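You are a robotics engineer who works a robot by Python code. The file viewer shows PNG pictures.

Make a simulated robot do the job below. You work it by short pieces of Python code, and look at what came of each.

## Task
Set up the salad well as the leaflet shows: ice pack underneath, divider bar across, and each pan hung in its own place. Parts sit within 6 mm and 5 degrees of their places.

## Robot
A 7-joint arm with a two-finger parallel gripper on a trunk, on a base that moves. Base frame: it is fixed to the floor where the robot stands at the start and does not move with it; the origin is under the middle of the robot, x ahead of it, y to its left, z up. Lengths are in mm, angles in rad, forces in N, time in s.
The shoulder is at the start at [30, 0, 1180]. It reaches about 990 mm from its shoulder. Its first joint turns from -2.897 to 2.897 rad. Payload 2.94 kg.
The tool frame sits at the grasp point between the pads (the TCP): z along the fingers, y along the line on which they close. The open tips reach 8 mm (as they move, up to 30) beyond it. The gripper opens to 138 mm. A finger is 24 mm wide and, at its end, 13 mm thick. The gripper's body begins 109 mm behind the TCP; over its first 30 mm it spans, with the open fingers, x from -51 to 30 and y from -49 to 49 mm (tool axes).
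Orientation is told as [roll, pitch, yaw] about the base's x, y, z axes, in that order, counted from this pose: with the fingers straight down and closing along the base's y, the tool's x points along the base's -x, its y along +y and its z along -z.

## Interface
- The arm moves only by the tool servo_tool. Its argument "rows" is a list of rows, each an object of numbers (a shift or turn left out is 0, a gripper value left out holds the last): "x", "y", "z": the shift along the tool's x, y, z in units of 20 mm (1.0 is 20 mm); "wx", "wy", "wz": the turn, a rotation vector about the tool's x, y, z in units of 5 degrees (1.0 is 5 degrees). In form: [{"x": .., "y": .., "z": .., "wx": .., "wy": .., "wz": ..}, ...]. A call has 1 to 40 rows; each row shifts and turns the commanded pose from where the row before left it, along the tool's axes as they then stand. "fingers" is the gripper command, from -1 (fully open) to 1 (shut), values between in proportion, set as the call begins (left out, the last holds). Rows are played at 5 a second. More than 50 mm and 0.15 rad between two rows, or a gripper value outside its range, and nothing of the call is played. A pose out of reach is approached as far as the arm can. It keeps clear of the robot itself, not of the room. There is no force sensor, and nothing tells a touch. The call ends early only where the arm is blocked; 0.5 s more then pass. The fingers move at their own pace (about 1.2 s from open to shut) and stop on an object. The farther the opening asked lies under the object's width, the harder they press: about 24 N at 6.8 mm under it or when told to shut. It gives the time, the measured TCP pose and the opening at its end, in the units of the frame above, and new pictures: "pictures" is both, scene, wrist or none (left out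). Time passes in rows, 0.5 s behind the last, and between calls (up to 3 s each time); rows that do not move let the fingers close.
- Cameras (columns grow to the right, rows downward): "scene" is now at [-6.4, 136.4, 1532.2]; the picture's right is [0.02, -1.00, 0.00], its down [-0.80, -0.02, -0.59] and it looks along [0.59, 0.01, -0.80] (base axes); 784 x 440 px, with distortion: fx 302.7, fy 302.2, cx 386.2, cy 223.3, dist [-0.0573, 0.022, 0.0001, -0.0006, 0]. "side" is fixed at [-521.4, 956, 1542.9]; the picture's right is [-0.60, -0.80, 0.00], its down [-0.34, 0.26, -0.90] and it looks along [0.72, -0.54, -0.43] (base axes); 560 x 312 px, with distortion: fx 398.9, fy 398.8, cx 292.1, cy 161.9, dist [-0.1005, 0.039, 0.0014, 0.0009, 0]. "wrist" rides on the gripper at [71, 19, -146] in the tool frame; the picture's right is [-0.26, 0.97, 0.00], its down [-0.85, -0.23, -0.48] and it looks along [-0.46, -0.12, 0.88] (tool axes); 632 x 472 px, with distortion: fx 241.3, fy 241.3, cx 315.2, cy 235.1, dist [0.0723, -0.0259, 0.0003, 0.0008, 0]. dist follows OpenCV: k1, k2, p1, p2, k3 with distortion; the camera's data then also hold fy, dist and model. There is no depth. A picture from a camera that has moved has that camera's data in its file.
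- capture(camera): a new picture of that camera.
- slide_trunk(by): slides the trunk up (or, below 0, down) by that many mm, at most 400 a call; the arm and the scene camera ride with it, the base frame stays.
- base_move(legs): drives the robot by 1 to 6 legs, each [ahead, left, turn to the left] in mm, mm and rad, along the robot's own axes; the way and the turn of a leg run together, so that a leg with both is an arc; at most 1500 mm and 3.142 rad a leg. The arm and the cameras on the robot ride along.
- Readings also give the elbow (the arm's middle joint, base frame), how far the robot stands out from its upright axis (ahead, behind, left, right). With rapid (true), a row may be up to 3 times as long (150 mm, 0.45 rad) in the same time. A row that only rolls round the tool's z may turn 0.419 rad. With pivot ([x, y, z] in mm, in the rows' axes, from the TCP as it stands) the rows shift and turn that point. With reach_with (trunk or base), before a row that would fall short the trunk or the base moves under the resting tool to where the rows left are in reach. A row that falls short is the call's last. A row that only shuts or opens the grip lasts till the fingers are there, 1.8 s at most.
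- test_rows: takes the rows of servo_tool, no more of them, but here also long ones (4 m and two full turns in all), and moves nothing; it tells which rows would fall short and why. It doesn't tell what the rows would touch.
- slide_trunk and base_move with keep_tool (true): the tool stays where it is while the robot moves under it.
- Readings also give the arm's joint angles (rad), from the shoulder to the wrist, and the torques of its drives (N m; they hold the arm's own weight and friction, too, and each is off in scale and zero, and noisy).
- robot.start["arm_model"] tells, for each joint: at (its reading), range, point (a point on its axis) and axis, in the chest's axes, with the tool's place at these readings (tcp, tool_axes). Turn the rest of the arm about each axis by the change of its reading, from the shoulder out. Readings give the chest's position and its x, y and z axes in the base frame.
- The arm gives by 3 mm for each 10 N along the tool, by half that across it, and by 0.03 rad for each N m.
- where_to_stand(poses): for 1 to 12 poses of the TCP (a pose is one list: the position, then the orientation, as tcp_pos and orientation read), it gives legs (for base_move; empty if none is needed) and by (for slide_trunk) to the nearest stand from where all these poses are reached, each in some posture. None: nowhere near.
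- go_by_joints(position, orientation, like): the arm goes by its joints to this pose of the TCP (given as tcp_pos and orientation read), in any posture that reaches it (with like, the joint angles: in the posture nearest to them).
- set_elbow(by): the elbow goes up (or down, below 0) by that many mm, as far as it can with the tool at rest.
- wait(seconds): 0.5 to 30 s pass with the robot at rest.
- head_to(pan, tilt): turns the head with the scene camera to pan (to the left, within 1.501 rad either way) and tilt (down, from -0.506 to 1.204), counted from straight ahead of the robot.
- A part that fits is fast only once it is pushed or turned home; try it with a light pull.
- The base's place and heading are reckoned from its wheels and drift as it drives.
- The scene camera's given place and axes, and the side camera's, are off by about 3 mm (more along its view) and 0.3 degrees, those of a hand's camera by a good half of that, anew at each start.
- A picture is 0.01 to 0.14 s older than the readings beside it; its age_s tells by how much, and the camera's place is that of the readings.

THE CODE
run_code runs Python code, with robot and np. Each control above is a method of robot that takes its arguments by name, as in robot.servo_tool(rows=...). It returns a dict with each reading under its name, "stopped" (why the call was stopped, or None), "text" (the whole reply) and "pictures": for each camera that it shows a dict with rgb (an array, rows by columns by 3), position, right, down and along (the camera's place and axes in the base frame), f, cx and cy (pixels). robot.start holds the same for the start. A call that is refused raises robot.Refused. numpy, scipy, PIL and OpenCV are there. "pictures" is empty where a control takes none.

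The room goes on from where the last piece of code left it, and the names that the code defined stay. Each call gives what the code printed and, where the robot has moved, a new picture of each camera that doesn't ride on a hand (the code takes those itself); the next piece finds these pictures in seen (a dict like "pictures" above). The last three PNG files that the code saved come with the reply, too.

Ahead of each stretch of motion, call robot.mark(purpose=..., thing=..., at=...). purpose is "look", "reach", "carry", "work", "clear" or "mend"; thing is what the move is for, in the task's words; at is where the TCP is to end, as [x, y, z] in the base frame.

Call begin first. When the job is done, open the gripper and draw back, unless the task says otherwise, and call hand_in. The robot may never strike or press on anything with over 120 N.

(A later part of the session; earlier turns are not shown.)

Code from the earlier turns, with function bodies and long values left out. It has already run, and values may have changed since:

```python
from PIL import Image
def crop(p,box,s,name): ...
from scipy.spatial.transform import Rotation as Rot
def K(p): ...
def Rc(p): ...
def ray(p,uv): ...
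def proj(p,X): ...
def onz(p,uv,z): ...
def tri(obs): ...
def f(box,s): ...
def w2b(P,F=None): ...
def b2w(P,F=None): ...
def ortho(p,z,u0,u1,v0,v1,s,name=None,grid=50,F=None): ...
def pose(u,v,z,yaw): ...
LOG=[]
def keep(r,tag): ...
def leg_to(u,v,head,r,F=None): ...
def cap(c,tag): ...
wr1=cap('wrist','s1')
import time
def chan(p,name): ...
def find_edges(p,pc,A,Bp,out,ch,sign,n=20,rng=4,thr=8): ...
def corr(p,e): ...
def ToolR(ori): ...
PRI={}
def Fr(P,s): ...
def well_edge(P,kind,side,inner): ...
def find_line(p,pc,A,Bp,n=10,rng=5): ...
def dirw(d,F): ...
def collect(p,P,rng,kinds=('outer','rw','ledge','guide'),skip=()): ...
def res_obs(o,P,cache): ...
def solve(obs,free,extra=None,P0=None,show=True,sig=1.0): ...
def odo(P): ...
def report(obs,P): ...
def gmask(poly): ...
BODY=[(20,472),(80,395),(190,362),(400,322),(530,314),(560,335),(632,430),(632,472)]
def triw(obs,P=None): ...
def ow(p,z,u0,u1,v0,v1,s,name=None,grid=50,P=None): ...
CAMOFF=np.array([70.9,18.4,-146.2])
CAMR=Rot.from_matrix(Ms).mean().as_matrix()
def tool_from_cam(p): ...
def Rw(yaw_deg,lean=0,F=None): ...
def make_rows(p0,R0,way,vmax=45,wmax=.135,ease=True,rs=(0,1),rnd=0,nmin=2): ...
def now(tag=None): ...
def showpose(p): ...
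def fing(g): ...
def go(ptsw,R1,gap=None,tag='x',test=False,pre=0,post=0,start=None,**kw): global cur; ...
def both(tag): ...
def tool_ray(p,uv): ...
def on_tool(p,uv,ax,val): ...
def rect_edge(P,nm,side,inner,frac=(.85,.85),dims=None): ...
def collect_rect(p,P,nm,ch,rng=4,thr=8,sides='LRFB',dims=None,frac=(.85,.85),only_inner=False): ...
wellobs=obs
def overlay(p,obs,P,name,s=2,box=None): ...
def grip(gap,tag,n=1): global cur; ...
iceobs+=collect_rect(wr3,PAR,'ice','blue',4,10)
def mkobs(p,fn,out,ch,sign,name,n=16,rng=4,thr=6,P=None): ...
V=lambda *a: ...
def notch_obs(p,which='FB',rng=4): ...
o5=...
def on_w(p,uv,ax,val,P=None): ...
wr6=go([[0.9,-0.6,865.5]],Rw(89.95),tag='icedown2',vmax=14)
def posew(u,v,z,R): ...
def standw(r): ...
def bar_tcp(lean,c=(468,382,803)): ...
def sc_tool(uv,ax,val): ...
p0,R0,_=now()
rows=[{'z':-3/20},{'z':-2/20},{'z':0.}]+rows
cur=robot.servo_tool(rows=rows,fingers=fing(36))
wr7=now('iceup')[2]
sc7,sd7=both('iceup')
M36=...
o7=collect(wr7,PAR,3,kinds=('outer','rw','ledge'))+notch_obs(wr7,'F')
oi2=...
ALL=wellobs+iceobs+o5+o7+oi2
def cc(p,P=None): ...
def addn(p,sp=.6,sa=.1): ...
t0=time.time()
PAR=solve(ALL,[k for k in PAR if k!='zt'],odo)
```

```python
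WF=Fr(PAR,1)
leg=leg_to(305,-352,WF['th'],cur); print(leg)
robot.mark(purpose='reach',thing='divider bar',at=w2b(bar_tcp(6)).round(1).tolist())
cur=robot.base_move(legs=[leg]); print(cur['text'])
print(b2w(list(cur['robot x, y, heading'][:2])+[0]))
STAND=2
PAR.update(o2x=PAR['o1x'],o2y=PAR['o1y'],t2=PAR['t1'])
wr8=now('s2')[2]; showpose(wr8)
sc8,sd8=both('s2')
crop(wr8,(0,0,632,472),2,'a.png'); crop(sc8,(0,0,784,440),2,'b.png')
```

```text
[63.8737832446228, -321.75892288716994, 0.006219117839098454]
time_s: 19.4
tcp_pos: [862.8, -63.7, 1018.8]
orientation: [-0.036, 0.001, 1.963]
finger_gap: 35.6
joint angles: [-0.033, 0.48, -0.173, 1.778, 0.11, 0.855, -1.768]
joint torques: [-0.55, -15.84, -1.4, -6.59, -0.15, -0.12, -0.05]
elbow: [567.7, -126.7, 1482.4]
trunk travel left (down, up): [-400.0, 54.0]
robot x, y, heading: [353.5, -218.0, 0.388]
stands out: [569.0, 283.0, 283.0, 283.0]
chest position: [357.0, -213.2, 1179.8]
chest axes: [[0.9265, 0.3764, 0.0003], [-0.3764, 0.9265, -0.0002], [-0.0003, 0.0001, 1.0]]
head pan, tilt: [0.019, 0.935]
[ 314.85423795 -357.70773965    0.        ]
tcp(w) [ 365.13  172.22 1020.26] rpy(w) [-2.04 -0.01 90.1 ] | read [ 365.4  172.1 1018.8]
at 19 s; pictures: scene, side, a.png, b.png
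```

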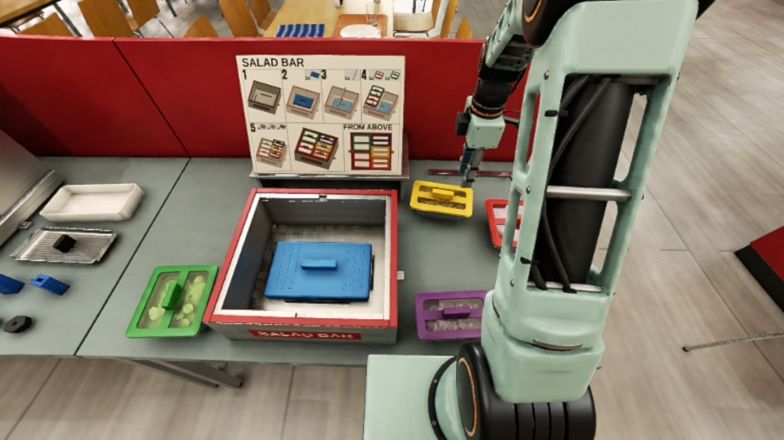

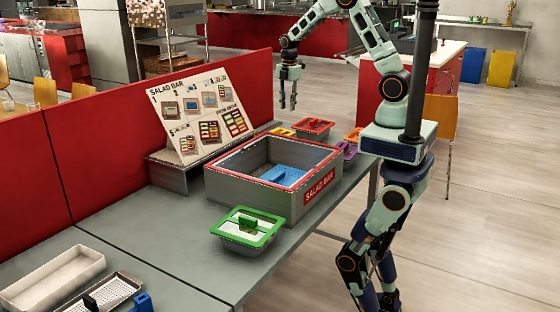

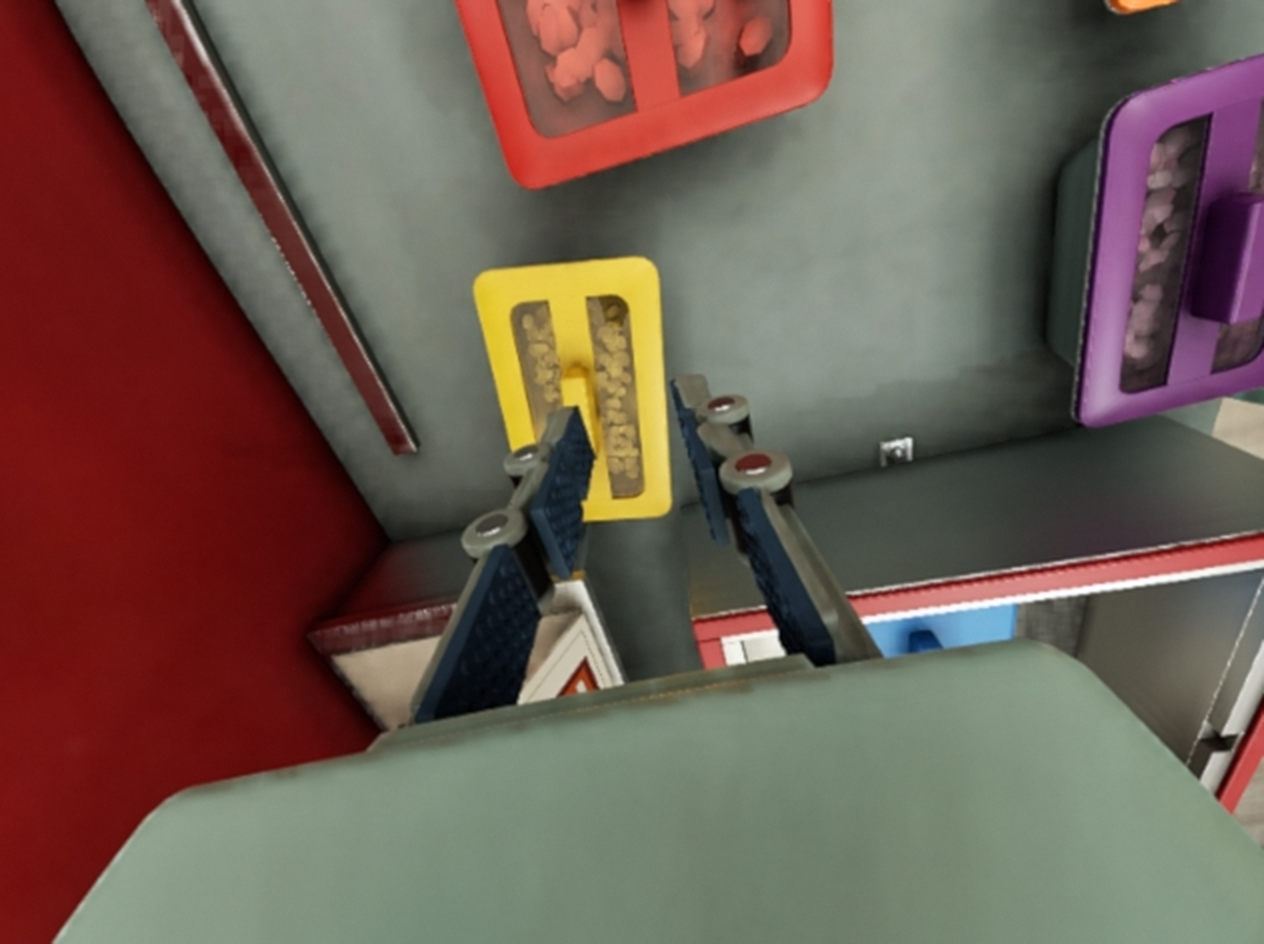

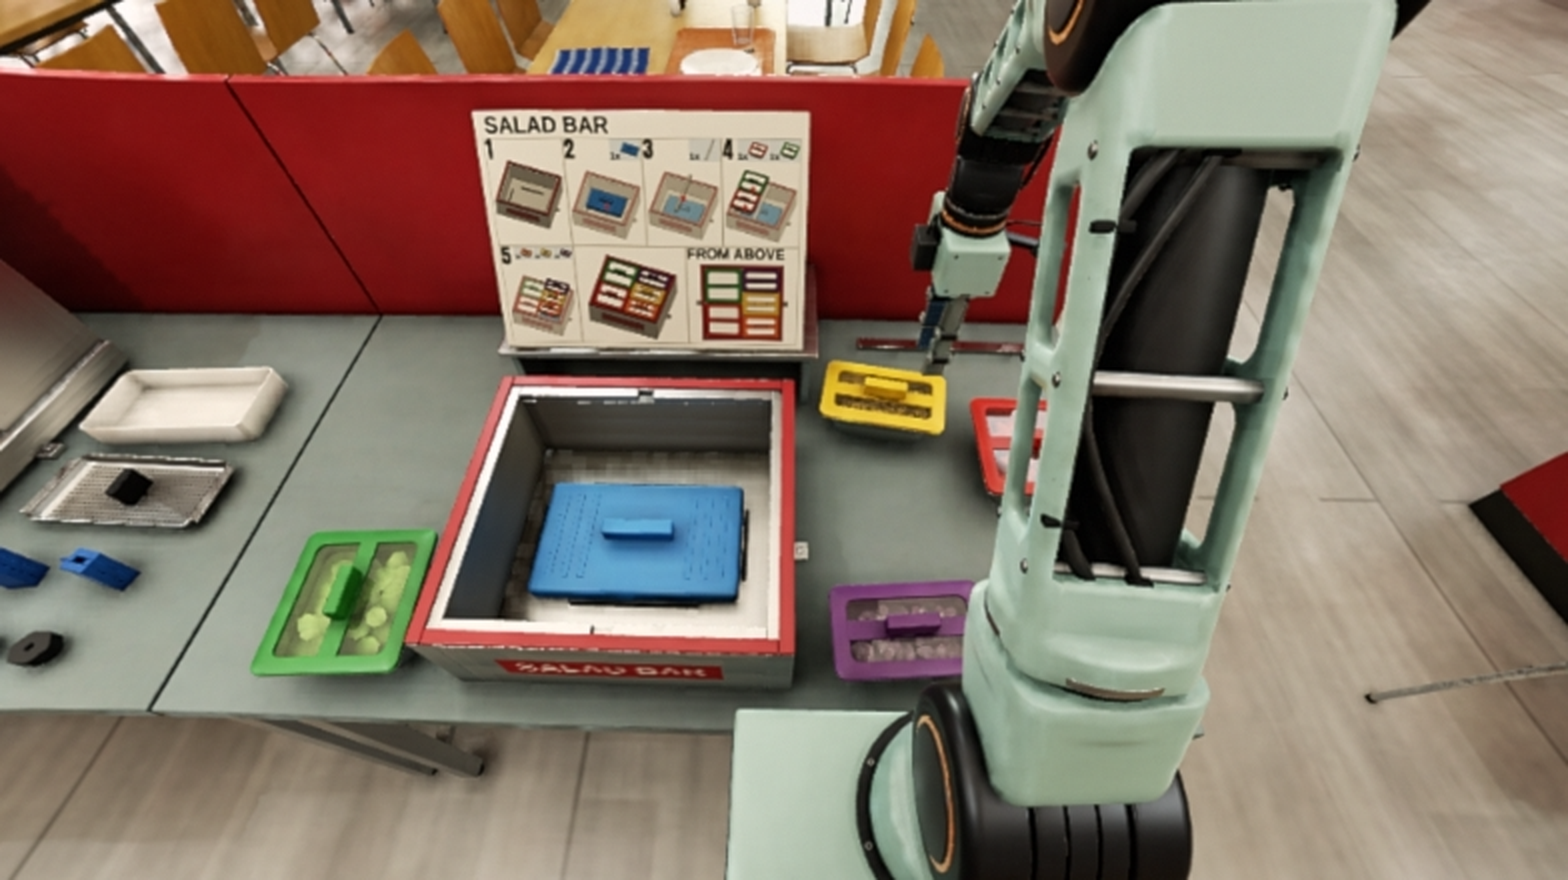

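```python
wr8['mask']=M36
for i,p in enumerate(LOG): p['id']=i
fr=['o2x','o2y','t2']
for rng in (5,3,2):
    o8=collect(sc8,PAR,rng,kinds=('outer','rw','ledge'))
    PAR=solve(o8,fr)
report(o8,PAR)
WF=Fr(PAR,2); showpose(wr8)
o8w=collect(wr8,PAR,3,kinds=('outer','rw','ledge')); report(o8w,PAR)
Image.fromarray(np.vstack([ow(p,808,270,670,340,470,3.4,grid=20) for p in (sc8,wr8,wr1)])).save('a.png')
crop(wr8,(60,0,240,300),4,'b.png')
```

```text
o2x=566.60(0.32) o2y=207.66(0.29) t2=22.17(0.13) cost 3.5624415979375224
o2x=566.60(0.32) o2y=207.65(0.29) t2=22.17(0.13) cost 3.029703192429197
o2x=566.61(0.31) o2y=207.66(0.29) t2=22.17(0.13) cost 2.738867248608315

 scene s2: outerL[24] 0.02/0.20 outerR[24] -0.17/0.11 outerF[24] -0.05/0.10 outerB[24] -0.10/0.21 rwL[24] -0.08/0.06 rwR[24] 0.02/0.12 rwF[24] -0.19/0.16 rwB[24] -0.22/0.19 ledgeL[24] -0.08/0.14 ledgeB[22] -0.08/0.20 
tcp(w) [ 362.83  172.08 1020.26] rpy(w) [-2.04 -0.01 90.24] | read [ 363.1  171.9 1018.8]

 wrist s2: outerR[15] -1.12/0.20 outerF[4] -1.23/0.06 rwR[16] 0.13/0.05 rwF[8] -2.50/0.09 ledgeF[9] -1.46/0.15
at 19 s; pictures: a.png, b.png
```

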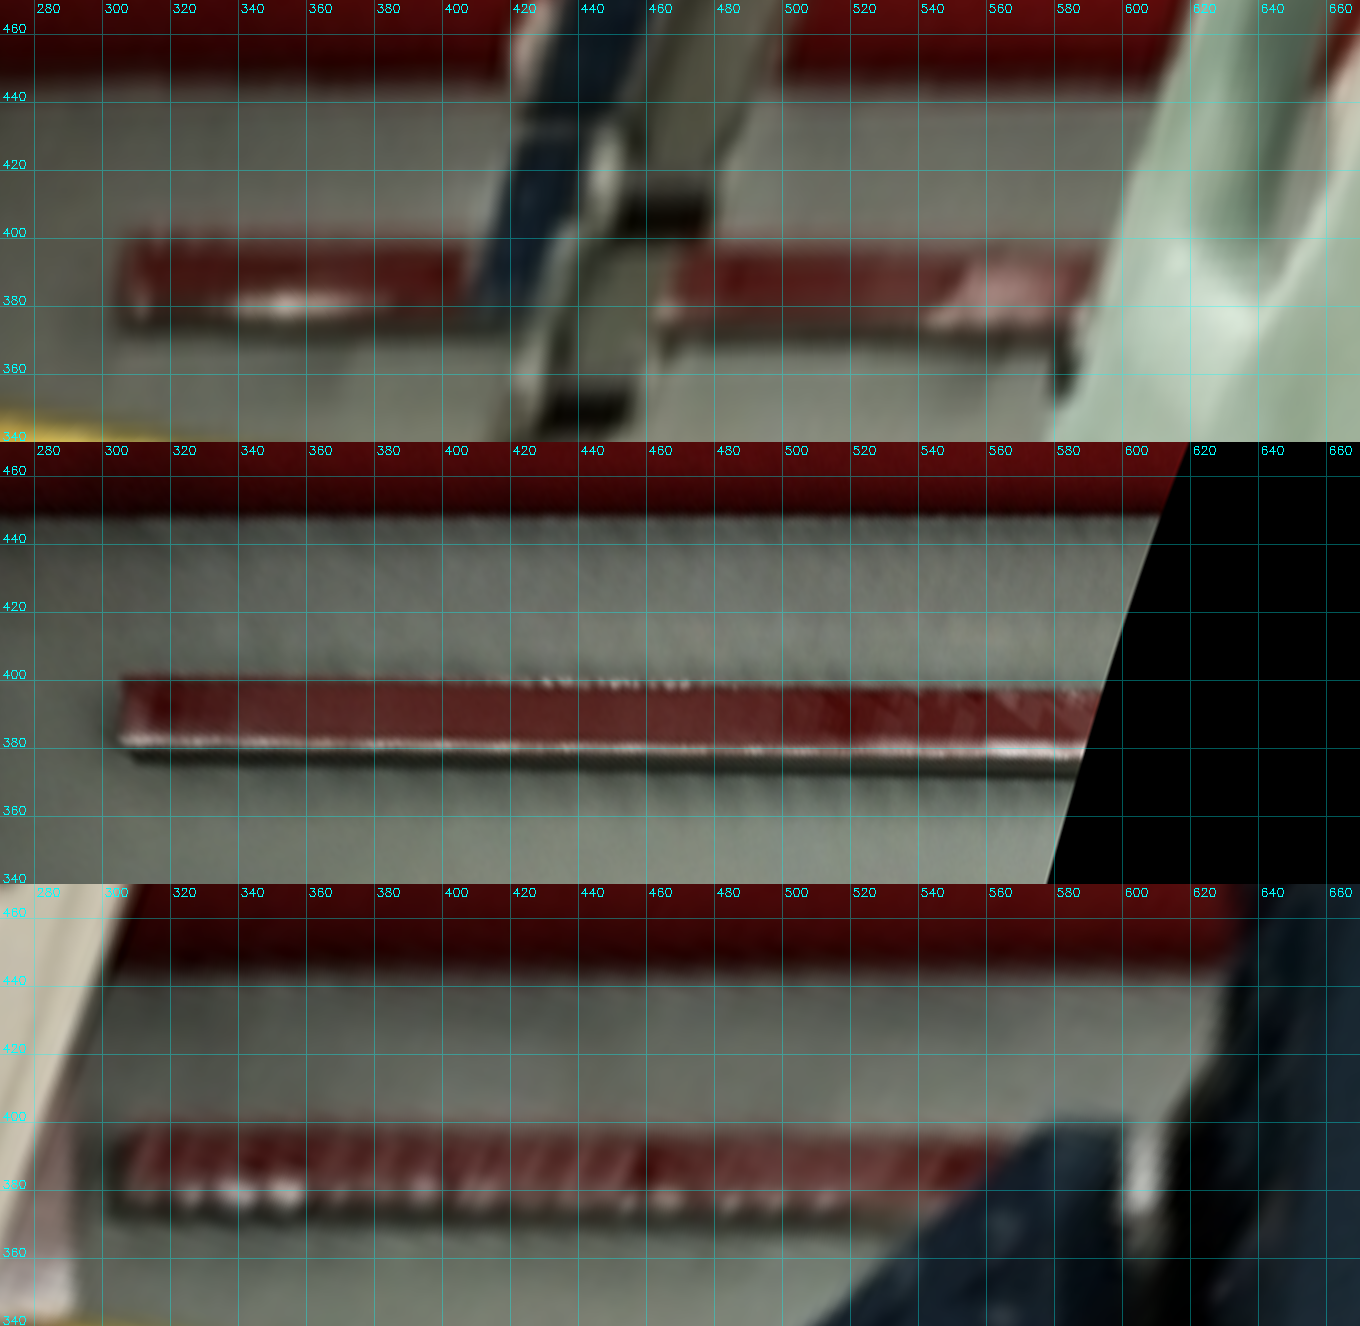

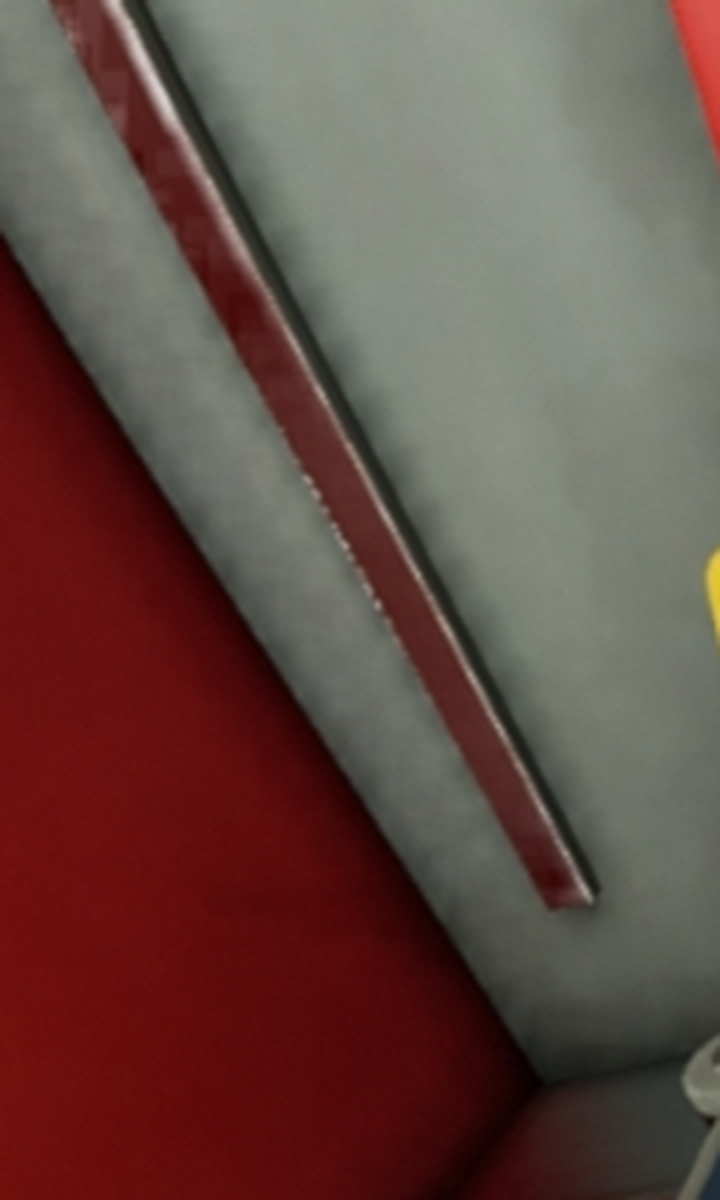

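```python
def fake_cam(tw,R):
    t=w2b(tw); M=CAMR@R.T; p=dict(wr8); p['position']=t+R@CAMOFF; p['right'],p['down'],p['along']=M; return p
for tw in ([475,365,1000],[475,365,980]):
    print(proj(fake_cam(tw,Rw(89.1,6)),w2b([[305,391,807],[633,386,807]])).round())
robot.mark(purpose='reach',thing='divider bar',at=w2b(bar_tcp(6,(469,389,800))).round(1).tolist())
wr9=go([[475,362,995]],Rw(89.1,6),tag='barhover',vmax=42)
wr9['mask']=M36
sc9,sd9=both('barhover')
crop(wr9,(0,0,632,472),2,'a.png')
Image.fromarray(np.vstack([ow(p,807,270,670,350,430,3.6,grid=10) for p in (wr9,wr8)])).save('b.png')
```

```text
[[340. 263.]
 [274.  14.]]
[[340. 270.]
 [269.   8.]]
rows 8 stopped None t 22.2 gap 35.6 q [0.19, 1.059, -0.127, 0.791, 0.145, 1.19, -1.848] tau [0.12, -23.33, -0.89, -8.05, -0.07, -0.1, -0.03] elbow [ 380.    2. 1325.] trunk [-400.0, 54.0] base [353.7, -218.3, 0.388]
tcp(w) [473.7  363.66 993.93] rpy(w) [-6.19  0.01 88.97] | read [473.5 363.6 993.2]
at 22 s; pictures: scene, side, a.png, b.png
```

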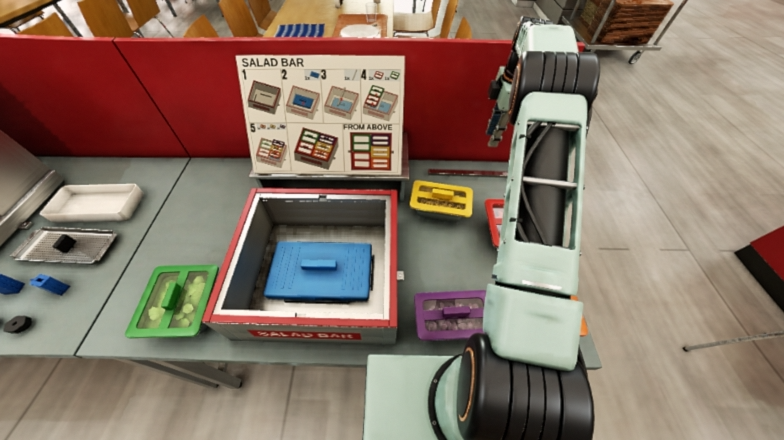

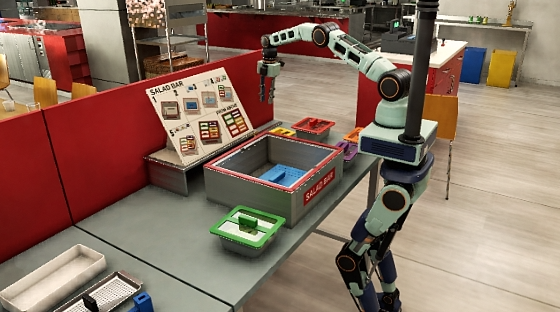

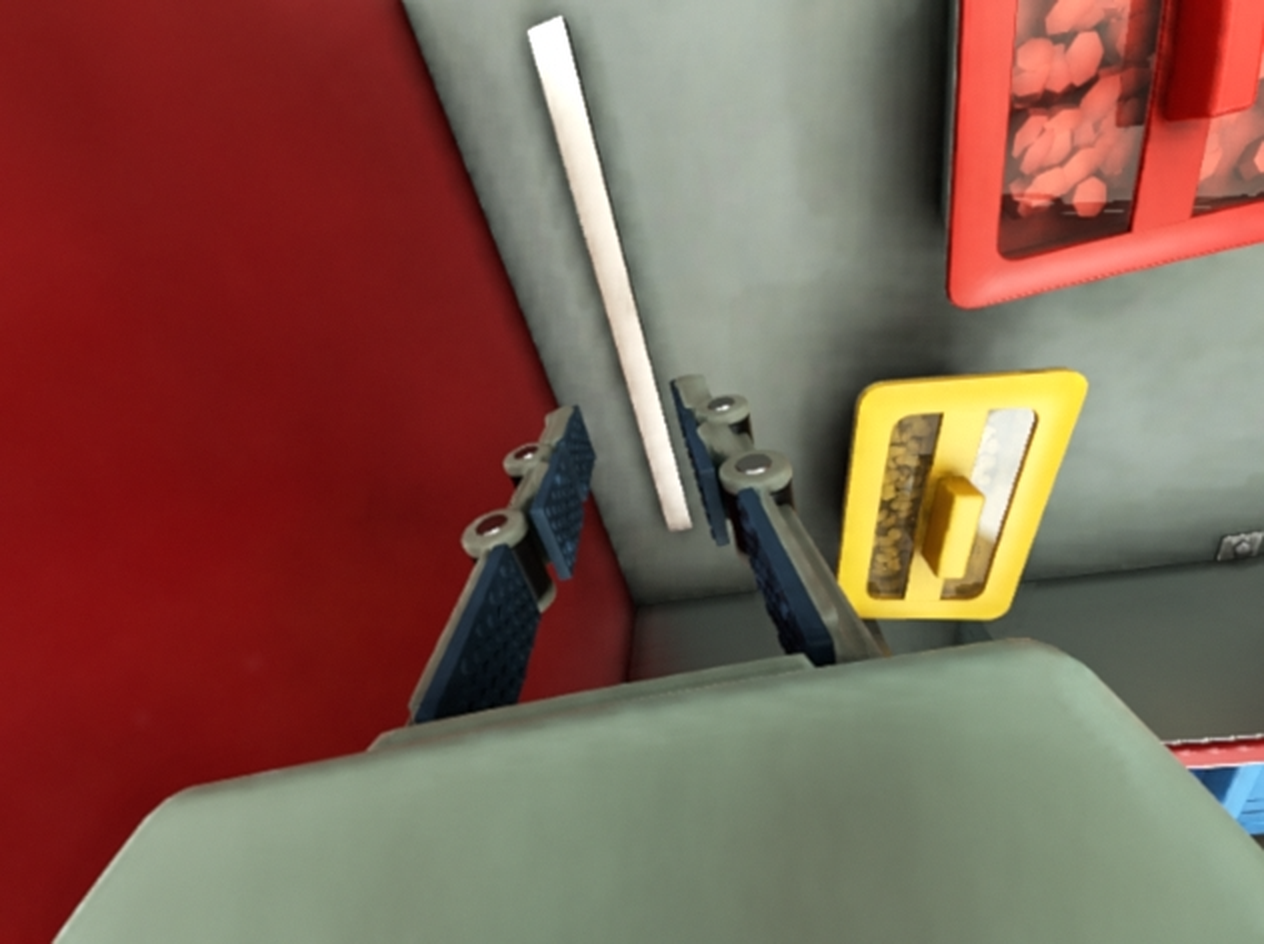

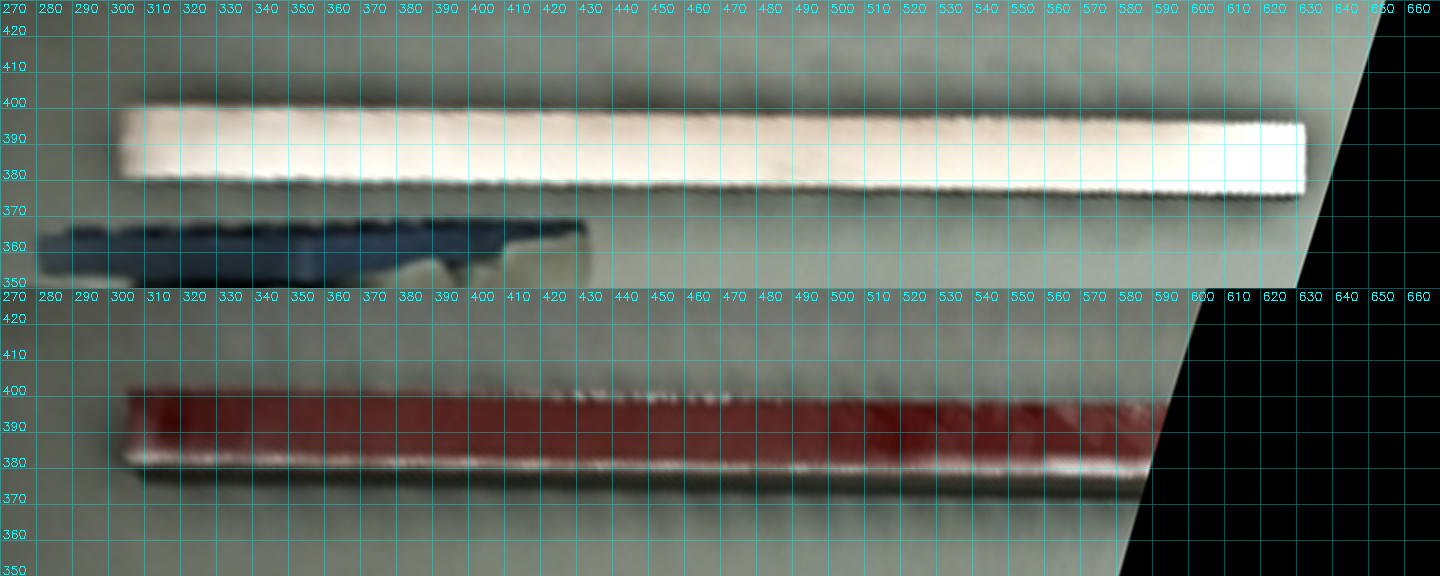

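```python
PAR.update(bar_u=468.8,bar_v=388.1,bar_r=-.85,bar_z=810.,bar_a=163.,bar_b=10.,bar_t=10.)
def bar_obs(p,P,nm='bar',sides='LRFB',rng=3,thr=10,sg=-1,ch='lum',fr=.92):
    o=[]
    for side in sides:
        out=rect_edge(P,nm,side,True,dims='bar')[2]
        o+=mkobs(p,lambda P,s=side:rect_edge(P,nm,s,True,(fr,.55),'bar')[:2],out,ch,sg,nm+side,30 if side in 'FB' else 5,rng,thr,P)
    return o
ob=bar_obs(wr9,PAR)
for o in ob: o['ch']='lum'
P=solve(ob,['bar_u','bar_v','bar_r','bar_a','bar_b']); report(ob,P); PAR=P
tgt=bar_tcp(7,(PAR['bar_u'],PAR['bar_v'],801.3)); print(tgt)
go([tgt+V(0,-3,40),tgt],Rw(90+PAR['bar_r'],7),test=True,vmax=30,rnd=10,rs=(0,.6))
```

```text
bar_u=469.03(0.29) bar_v=387.78(0.27) bar_r=-0.87(0.17) bar_a=163.01(0.29) bar_b=10.03(0.24) cost 0.4860502607572219

 wrist barhover: barL[5] 0.01/0.26 barR[5] 0.01/0.02 barF[23] -0.01/0.12 barB[30] -0.01/0.16 
[469.02521933 384.12565494 831.07638455]
8 every row is in reach
[[473.0, 365.0, 983.0], [472.0, 368.0, 962.0], [471.0, 372.0, 935.0], [470.0, 376.0, 908.0], [469.0, 380.0, 881.0], [469.0, 382.0, 854.0], [469.0, 384.0, 838.0], [469.0, 384.0, 831.0]]
at 22 s; pictures: scene, side
```

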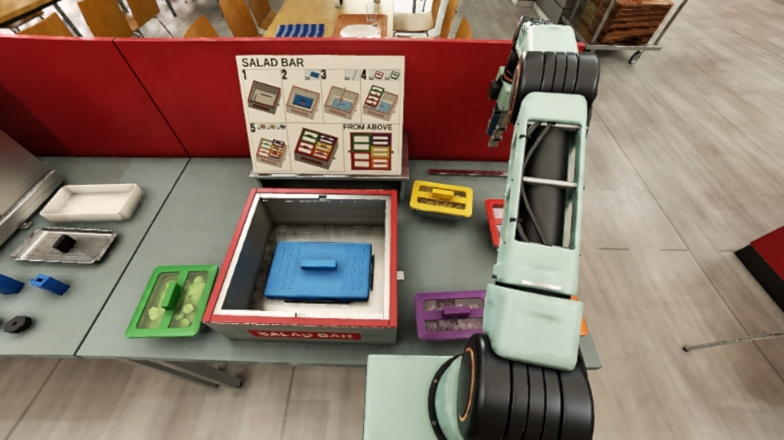

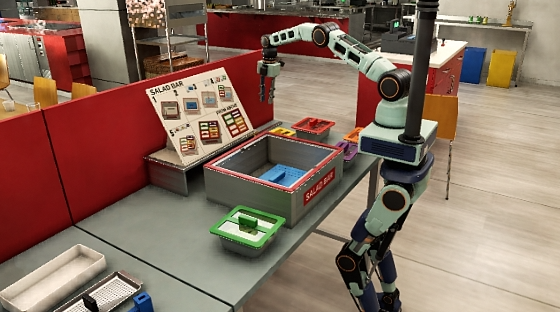

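```python
robot.mark(purpose='reach',thing='divider bar',at=w2b(tgt).round(1).tolist())
wr10=go([tgt+V(0,-3,40),tgt],Rw(90+PAR['bar_r'],7),gap=31,tag='bardown',vmax=28,rnd=10,rs=(0,.6))
sc10,sd10=both('bardown')
crop(wr10,(0,0,632,472),2,'a.png'); crop(wr10,(240,150,400,300),7,'b.png')
Image.fromarray(np.vstack([ow(p,810,270,670,350,430,3.6,grid=10) for p in (wr10,wr9)])).save('c.png')
```

```text
rows 8 stopped None t 24.3 gap 30.8 q [0.199, 1.377, -0.096, 0.625, 0.136, 1.03, -1.836] tau [-0.06, -22.55, -0.7, -7.19, -0.05, -0.33, -0.02] elbow [ 388.   31. 1216.] trunk [-400.0, 54.0] base [353.7, -218.3, 0.388]
tcp(w) [468.81 383.48 832.39] rpy(w) [-6.77  0.08 89.39] | read [468.9 383.3 831.4]
at 24 s; pictures: scene, side, a.png, b.png, c.png
```

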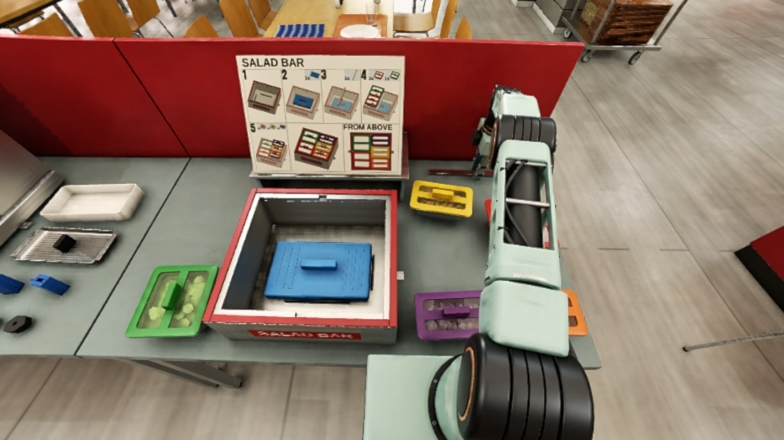

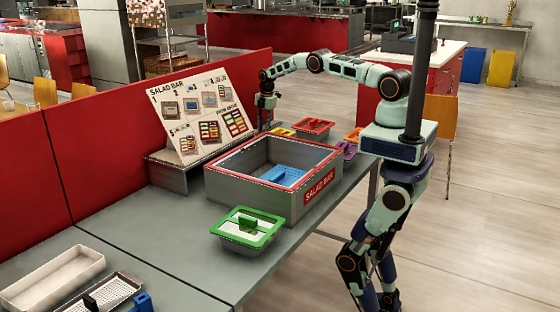

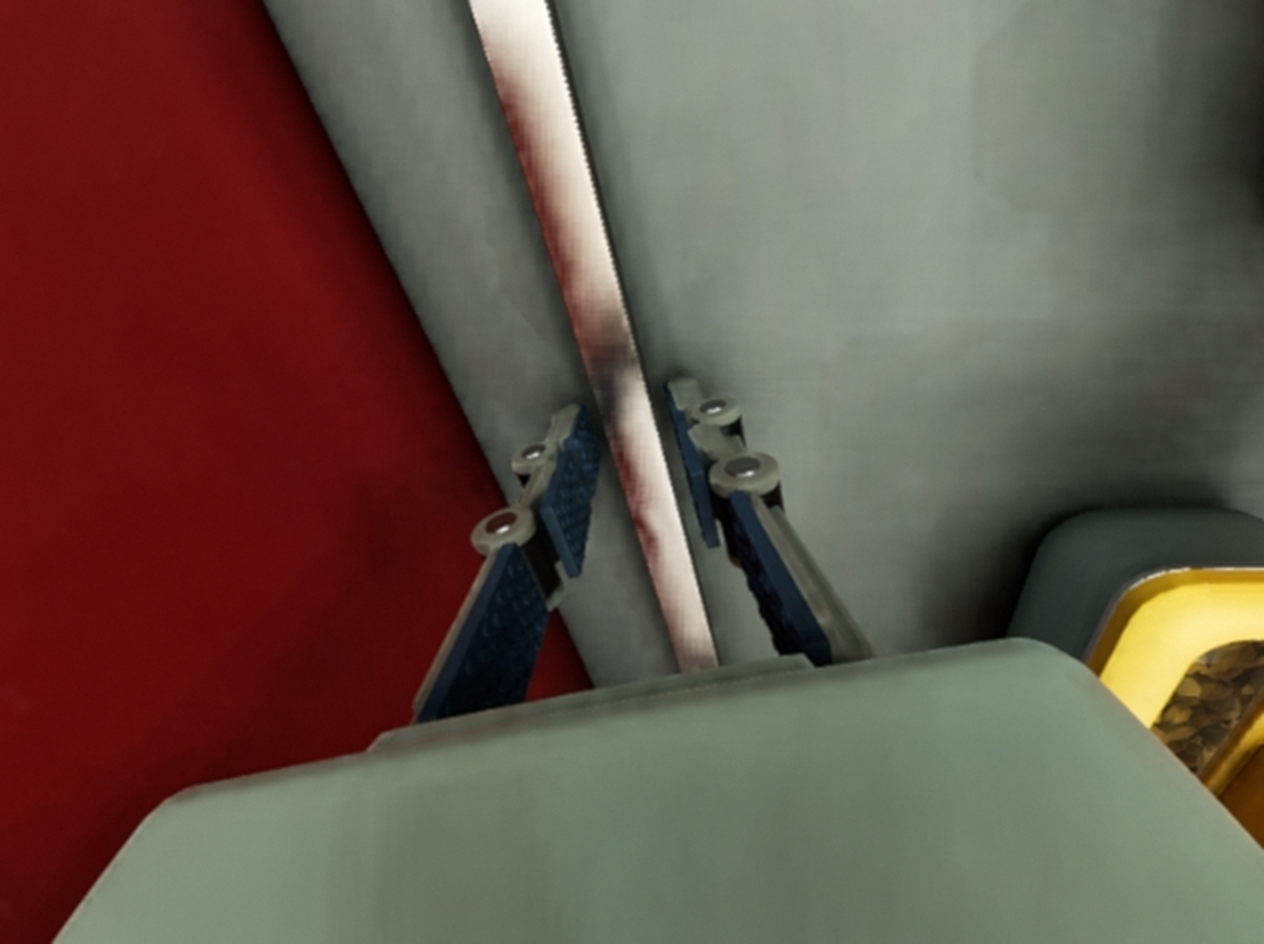

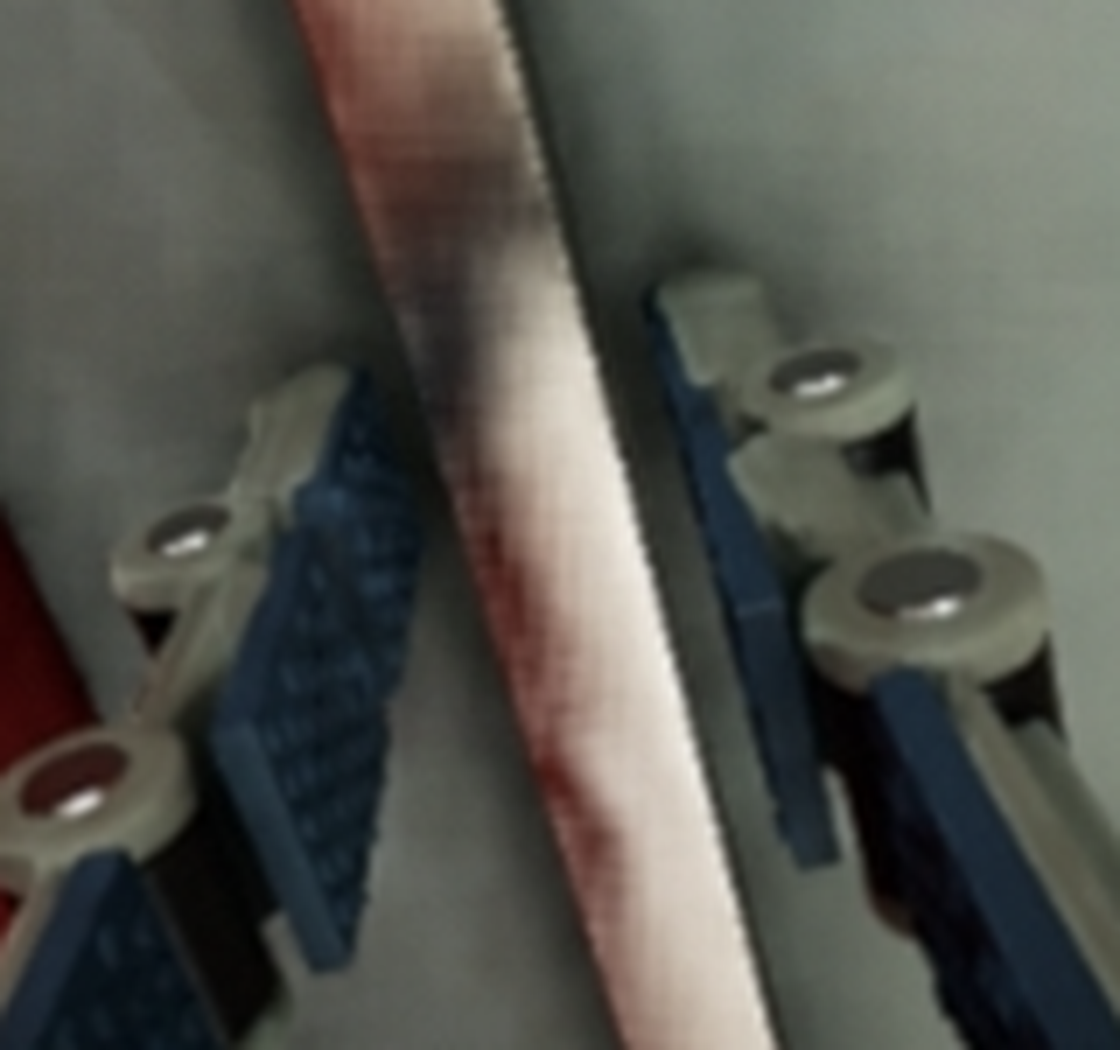

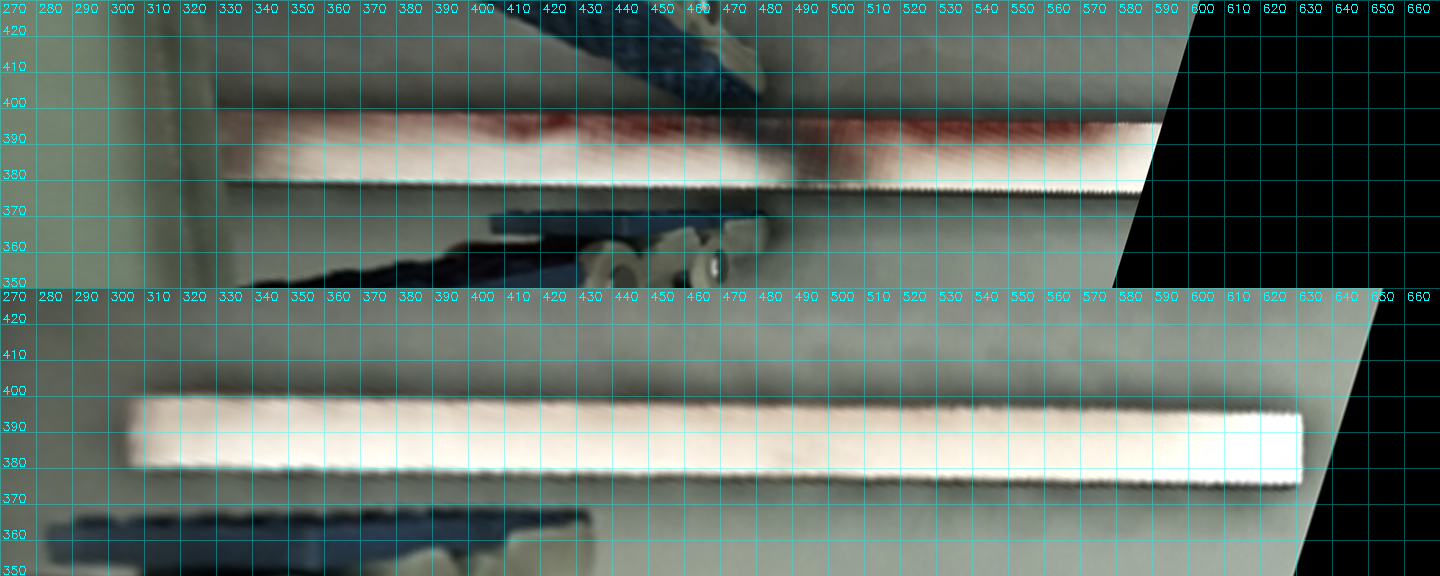

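```python
M31=gmask([BODY,[(330,185),(355,185),(376,200),(396,235),(442,332),(382,335),(342,275),(330,215)],[(275,203),(295,200),(304,230),(293,290),(268,355),(198,365),(232,262),(252,222)]])
wr10['mask']=M31
for i,p in enumerate(LOG): p['id']=i
PAR.update(pv=457.,zt=799.,pr=0.)
def part_obs(p,u0,u1): return mkobs(p,lambda P:(V(u0,P['pv']+P['pr']*(u0-450)/1000,P['zt']),V(u1,P['pv']+P['pr']*(u1-450)/1000,P['zt'])),[0,1,0],'gb',-1,'part',24,5,5)
op=part_obs(wr8,260,600)+part_obs(wr9,260,640)+part_obs(wr10,340,600)
ob10=bar_obs(wr10,PAR,sides='F',thr=15)+mkobs(wr10,lambda P:rect_edge(P,'bar','B',True,(.92,.55),'bar')[:2],[0,1,0],'red',-1,'barB',30,3,4)
ob8=mkobs(wr8,lambda P:rect_edge(P,'bar','B',True,(.92,.55),'bar')[:2],[0,1,0],'red',-1,'barB',30,3,4)+mkobs(wr8,lambda P:rect_edge(P,'bar','L',True,(.92,.55),'bar')[:2],[-1,0,0],'red',-1,'barL',5,3,4)
ks=addn(wr8,.4,.07)+addn(wr9,.4,.07)+addn(wr10,.4,.07)
P=solve(op+ob+ob10+ob8,['pv','zt','pr','bar_u','bar_v','bar_r','bar_a','bar_b','bar_z']+ks,extra=lambda P:[(P['bar_z']-P['zt']-10)/.5]); report(op+ob+ob10+ob8,P)
Zb=f((240,150),7)
for z in (26,28,30): print(z,[on_tool(wr10,q,2,z)[:2].tolist() for q in (Zb(365,368),Zb(426,535),Zb(643,293))])
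```

```text
pv=456.17(1.00) zt=798.34(1.57) pr=3.01(2.31) bar_u=469.16(0.53) bar_v=388.23(0.55) bar_r=-0.84(0.10) bar_a=163.56(0.74) bar_b=10.03(0.15) bar_z=808.45(1.52) n22_0=0.02(0.38) n22_1=0.11(0.37) n22_2=0.00(0.39) n22_3=-0.02(0.06) n22_4=0.01(0.06) n22_5=-0.02(0.06) n25_0=-0.08(0.35) n25_1=-0.13(0.37) n25_2=0.07(0.40) n25_3=0.03(0.06) n25_4=-0.01(0.06) n25_5=-0.01(0.06) n28_0=0.07(0.33) n28_1=0.02(0.39) n28_2=-0.07(0.39) n28_3=-0.00(0.07) n28_4=-0.00(0.07) n28_5=0.01(0.06) cost 2.6378173851025983

 wrist s2: part[24] 0.02/0.06 
 wrist barhover: part[18] -0.17/0.06 
 wrist bardown: part[15] 0.06/0.14 
 wrist barhover: barL[5] -0.12/0.26 barR[5] 0.00/0.03 barF[23] -0.12/0.11 barB[30] 0.03/0.17 
 wrist bardown: barF[20] 0.00/0.14 barB[23] -0.01/0.09 
 wrist s2: barB[27] -0.09/0.17 barL[5] 0.14/0.27 
26 [[11.8, -16.2], [-9.2, -15.7], [12.1, 14.7]]
28 [[11.1, -16.6], [-10.1, -16.1], [11.4, 14.7]]
30 [[10.4, -17.0], [-11.1, -16.5], [10.8, 14.6]]
at 24 s; pictures: none, as the robot has not moved
```

```python
PAR=P
p0,R0,_=now()
d=R0.T@np.array([0,0,-2.2])/20
cur=robot.servo_tool(rows=[dict(x=d[0],y=d[1],z=d[2]),{'x':0.},{'x':0.}],fingers=1.); print(cur['text'])
wr11=now('bargrip')[2]; showpose(wr11)
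crop(wr11,(0,0,632,472),2,'a.png'); crop(wr11,(240,150,400,300),7,'b.png')
Image.fromarray(np.vstack([ow(p,808.4,270,670,350,430,3.6,grid=10) for p in (wr11,wr10)])).save('c.png')
```

```text
time_s: 24.9
tcp_pos: [1096.6, -82.0, 831.4]
orientation: [-0.115, 0.0, 1.946]
finger_gap: 20.5
joint angles: [0.199, 1.382, -0.096, 0.616, 0.134, 1.035, -1.834]
joint torques: [-0.45, -21.65, -0.38, -6.39, 0.09, -0.9, -0.13]
elbow: [739.6, -139.8, 1213.7]
joints allow a turn about the tool's z of: [5.061, -1.222]
trunk travel left (down, up): [-400.0, 54.0]
robot x, y, heading: [353.6, -218.3, 0.388]
stands out: [770.0, 283.0, 283.0, 283.0]
chest position: [356.6, -213.1, 1180.8]
chest axes: [[0.9265, 0.3764, 0.001], [-0.3764, 0.9265, -0.0002], [-0.001, -0.0002, 1.0]]
head pan, tilt: [0.019, 0.935]
tcp(w) [468.32 383.01 831.2 ] rpy(w) [-6.56  0.05 89.33] | read [468.2 381.5 831.4]
at 25 s; pictures: scene, side, a.png, b.png, c.png
```

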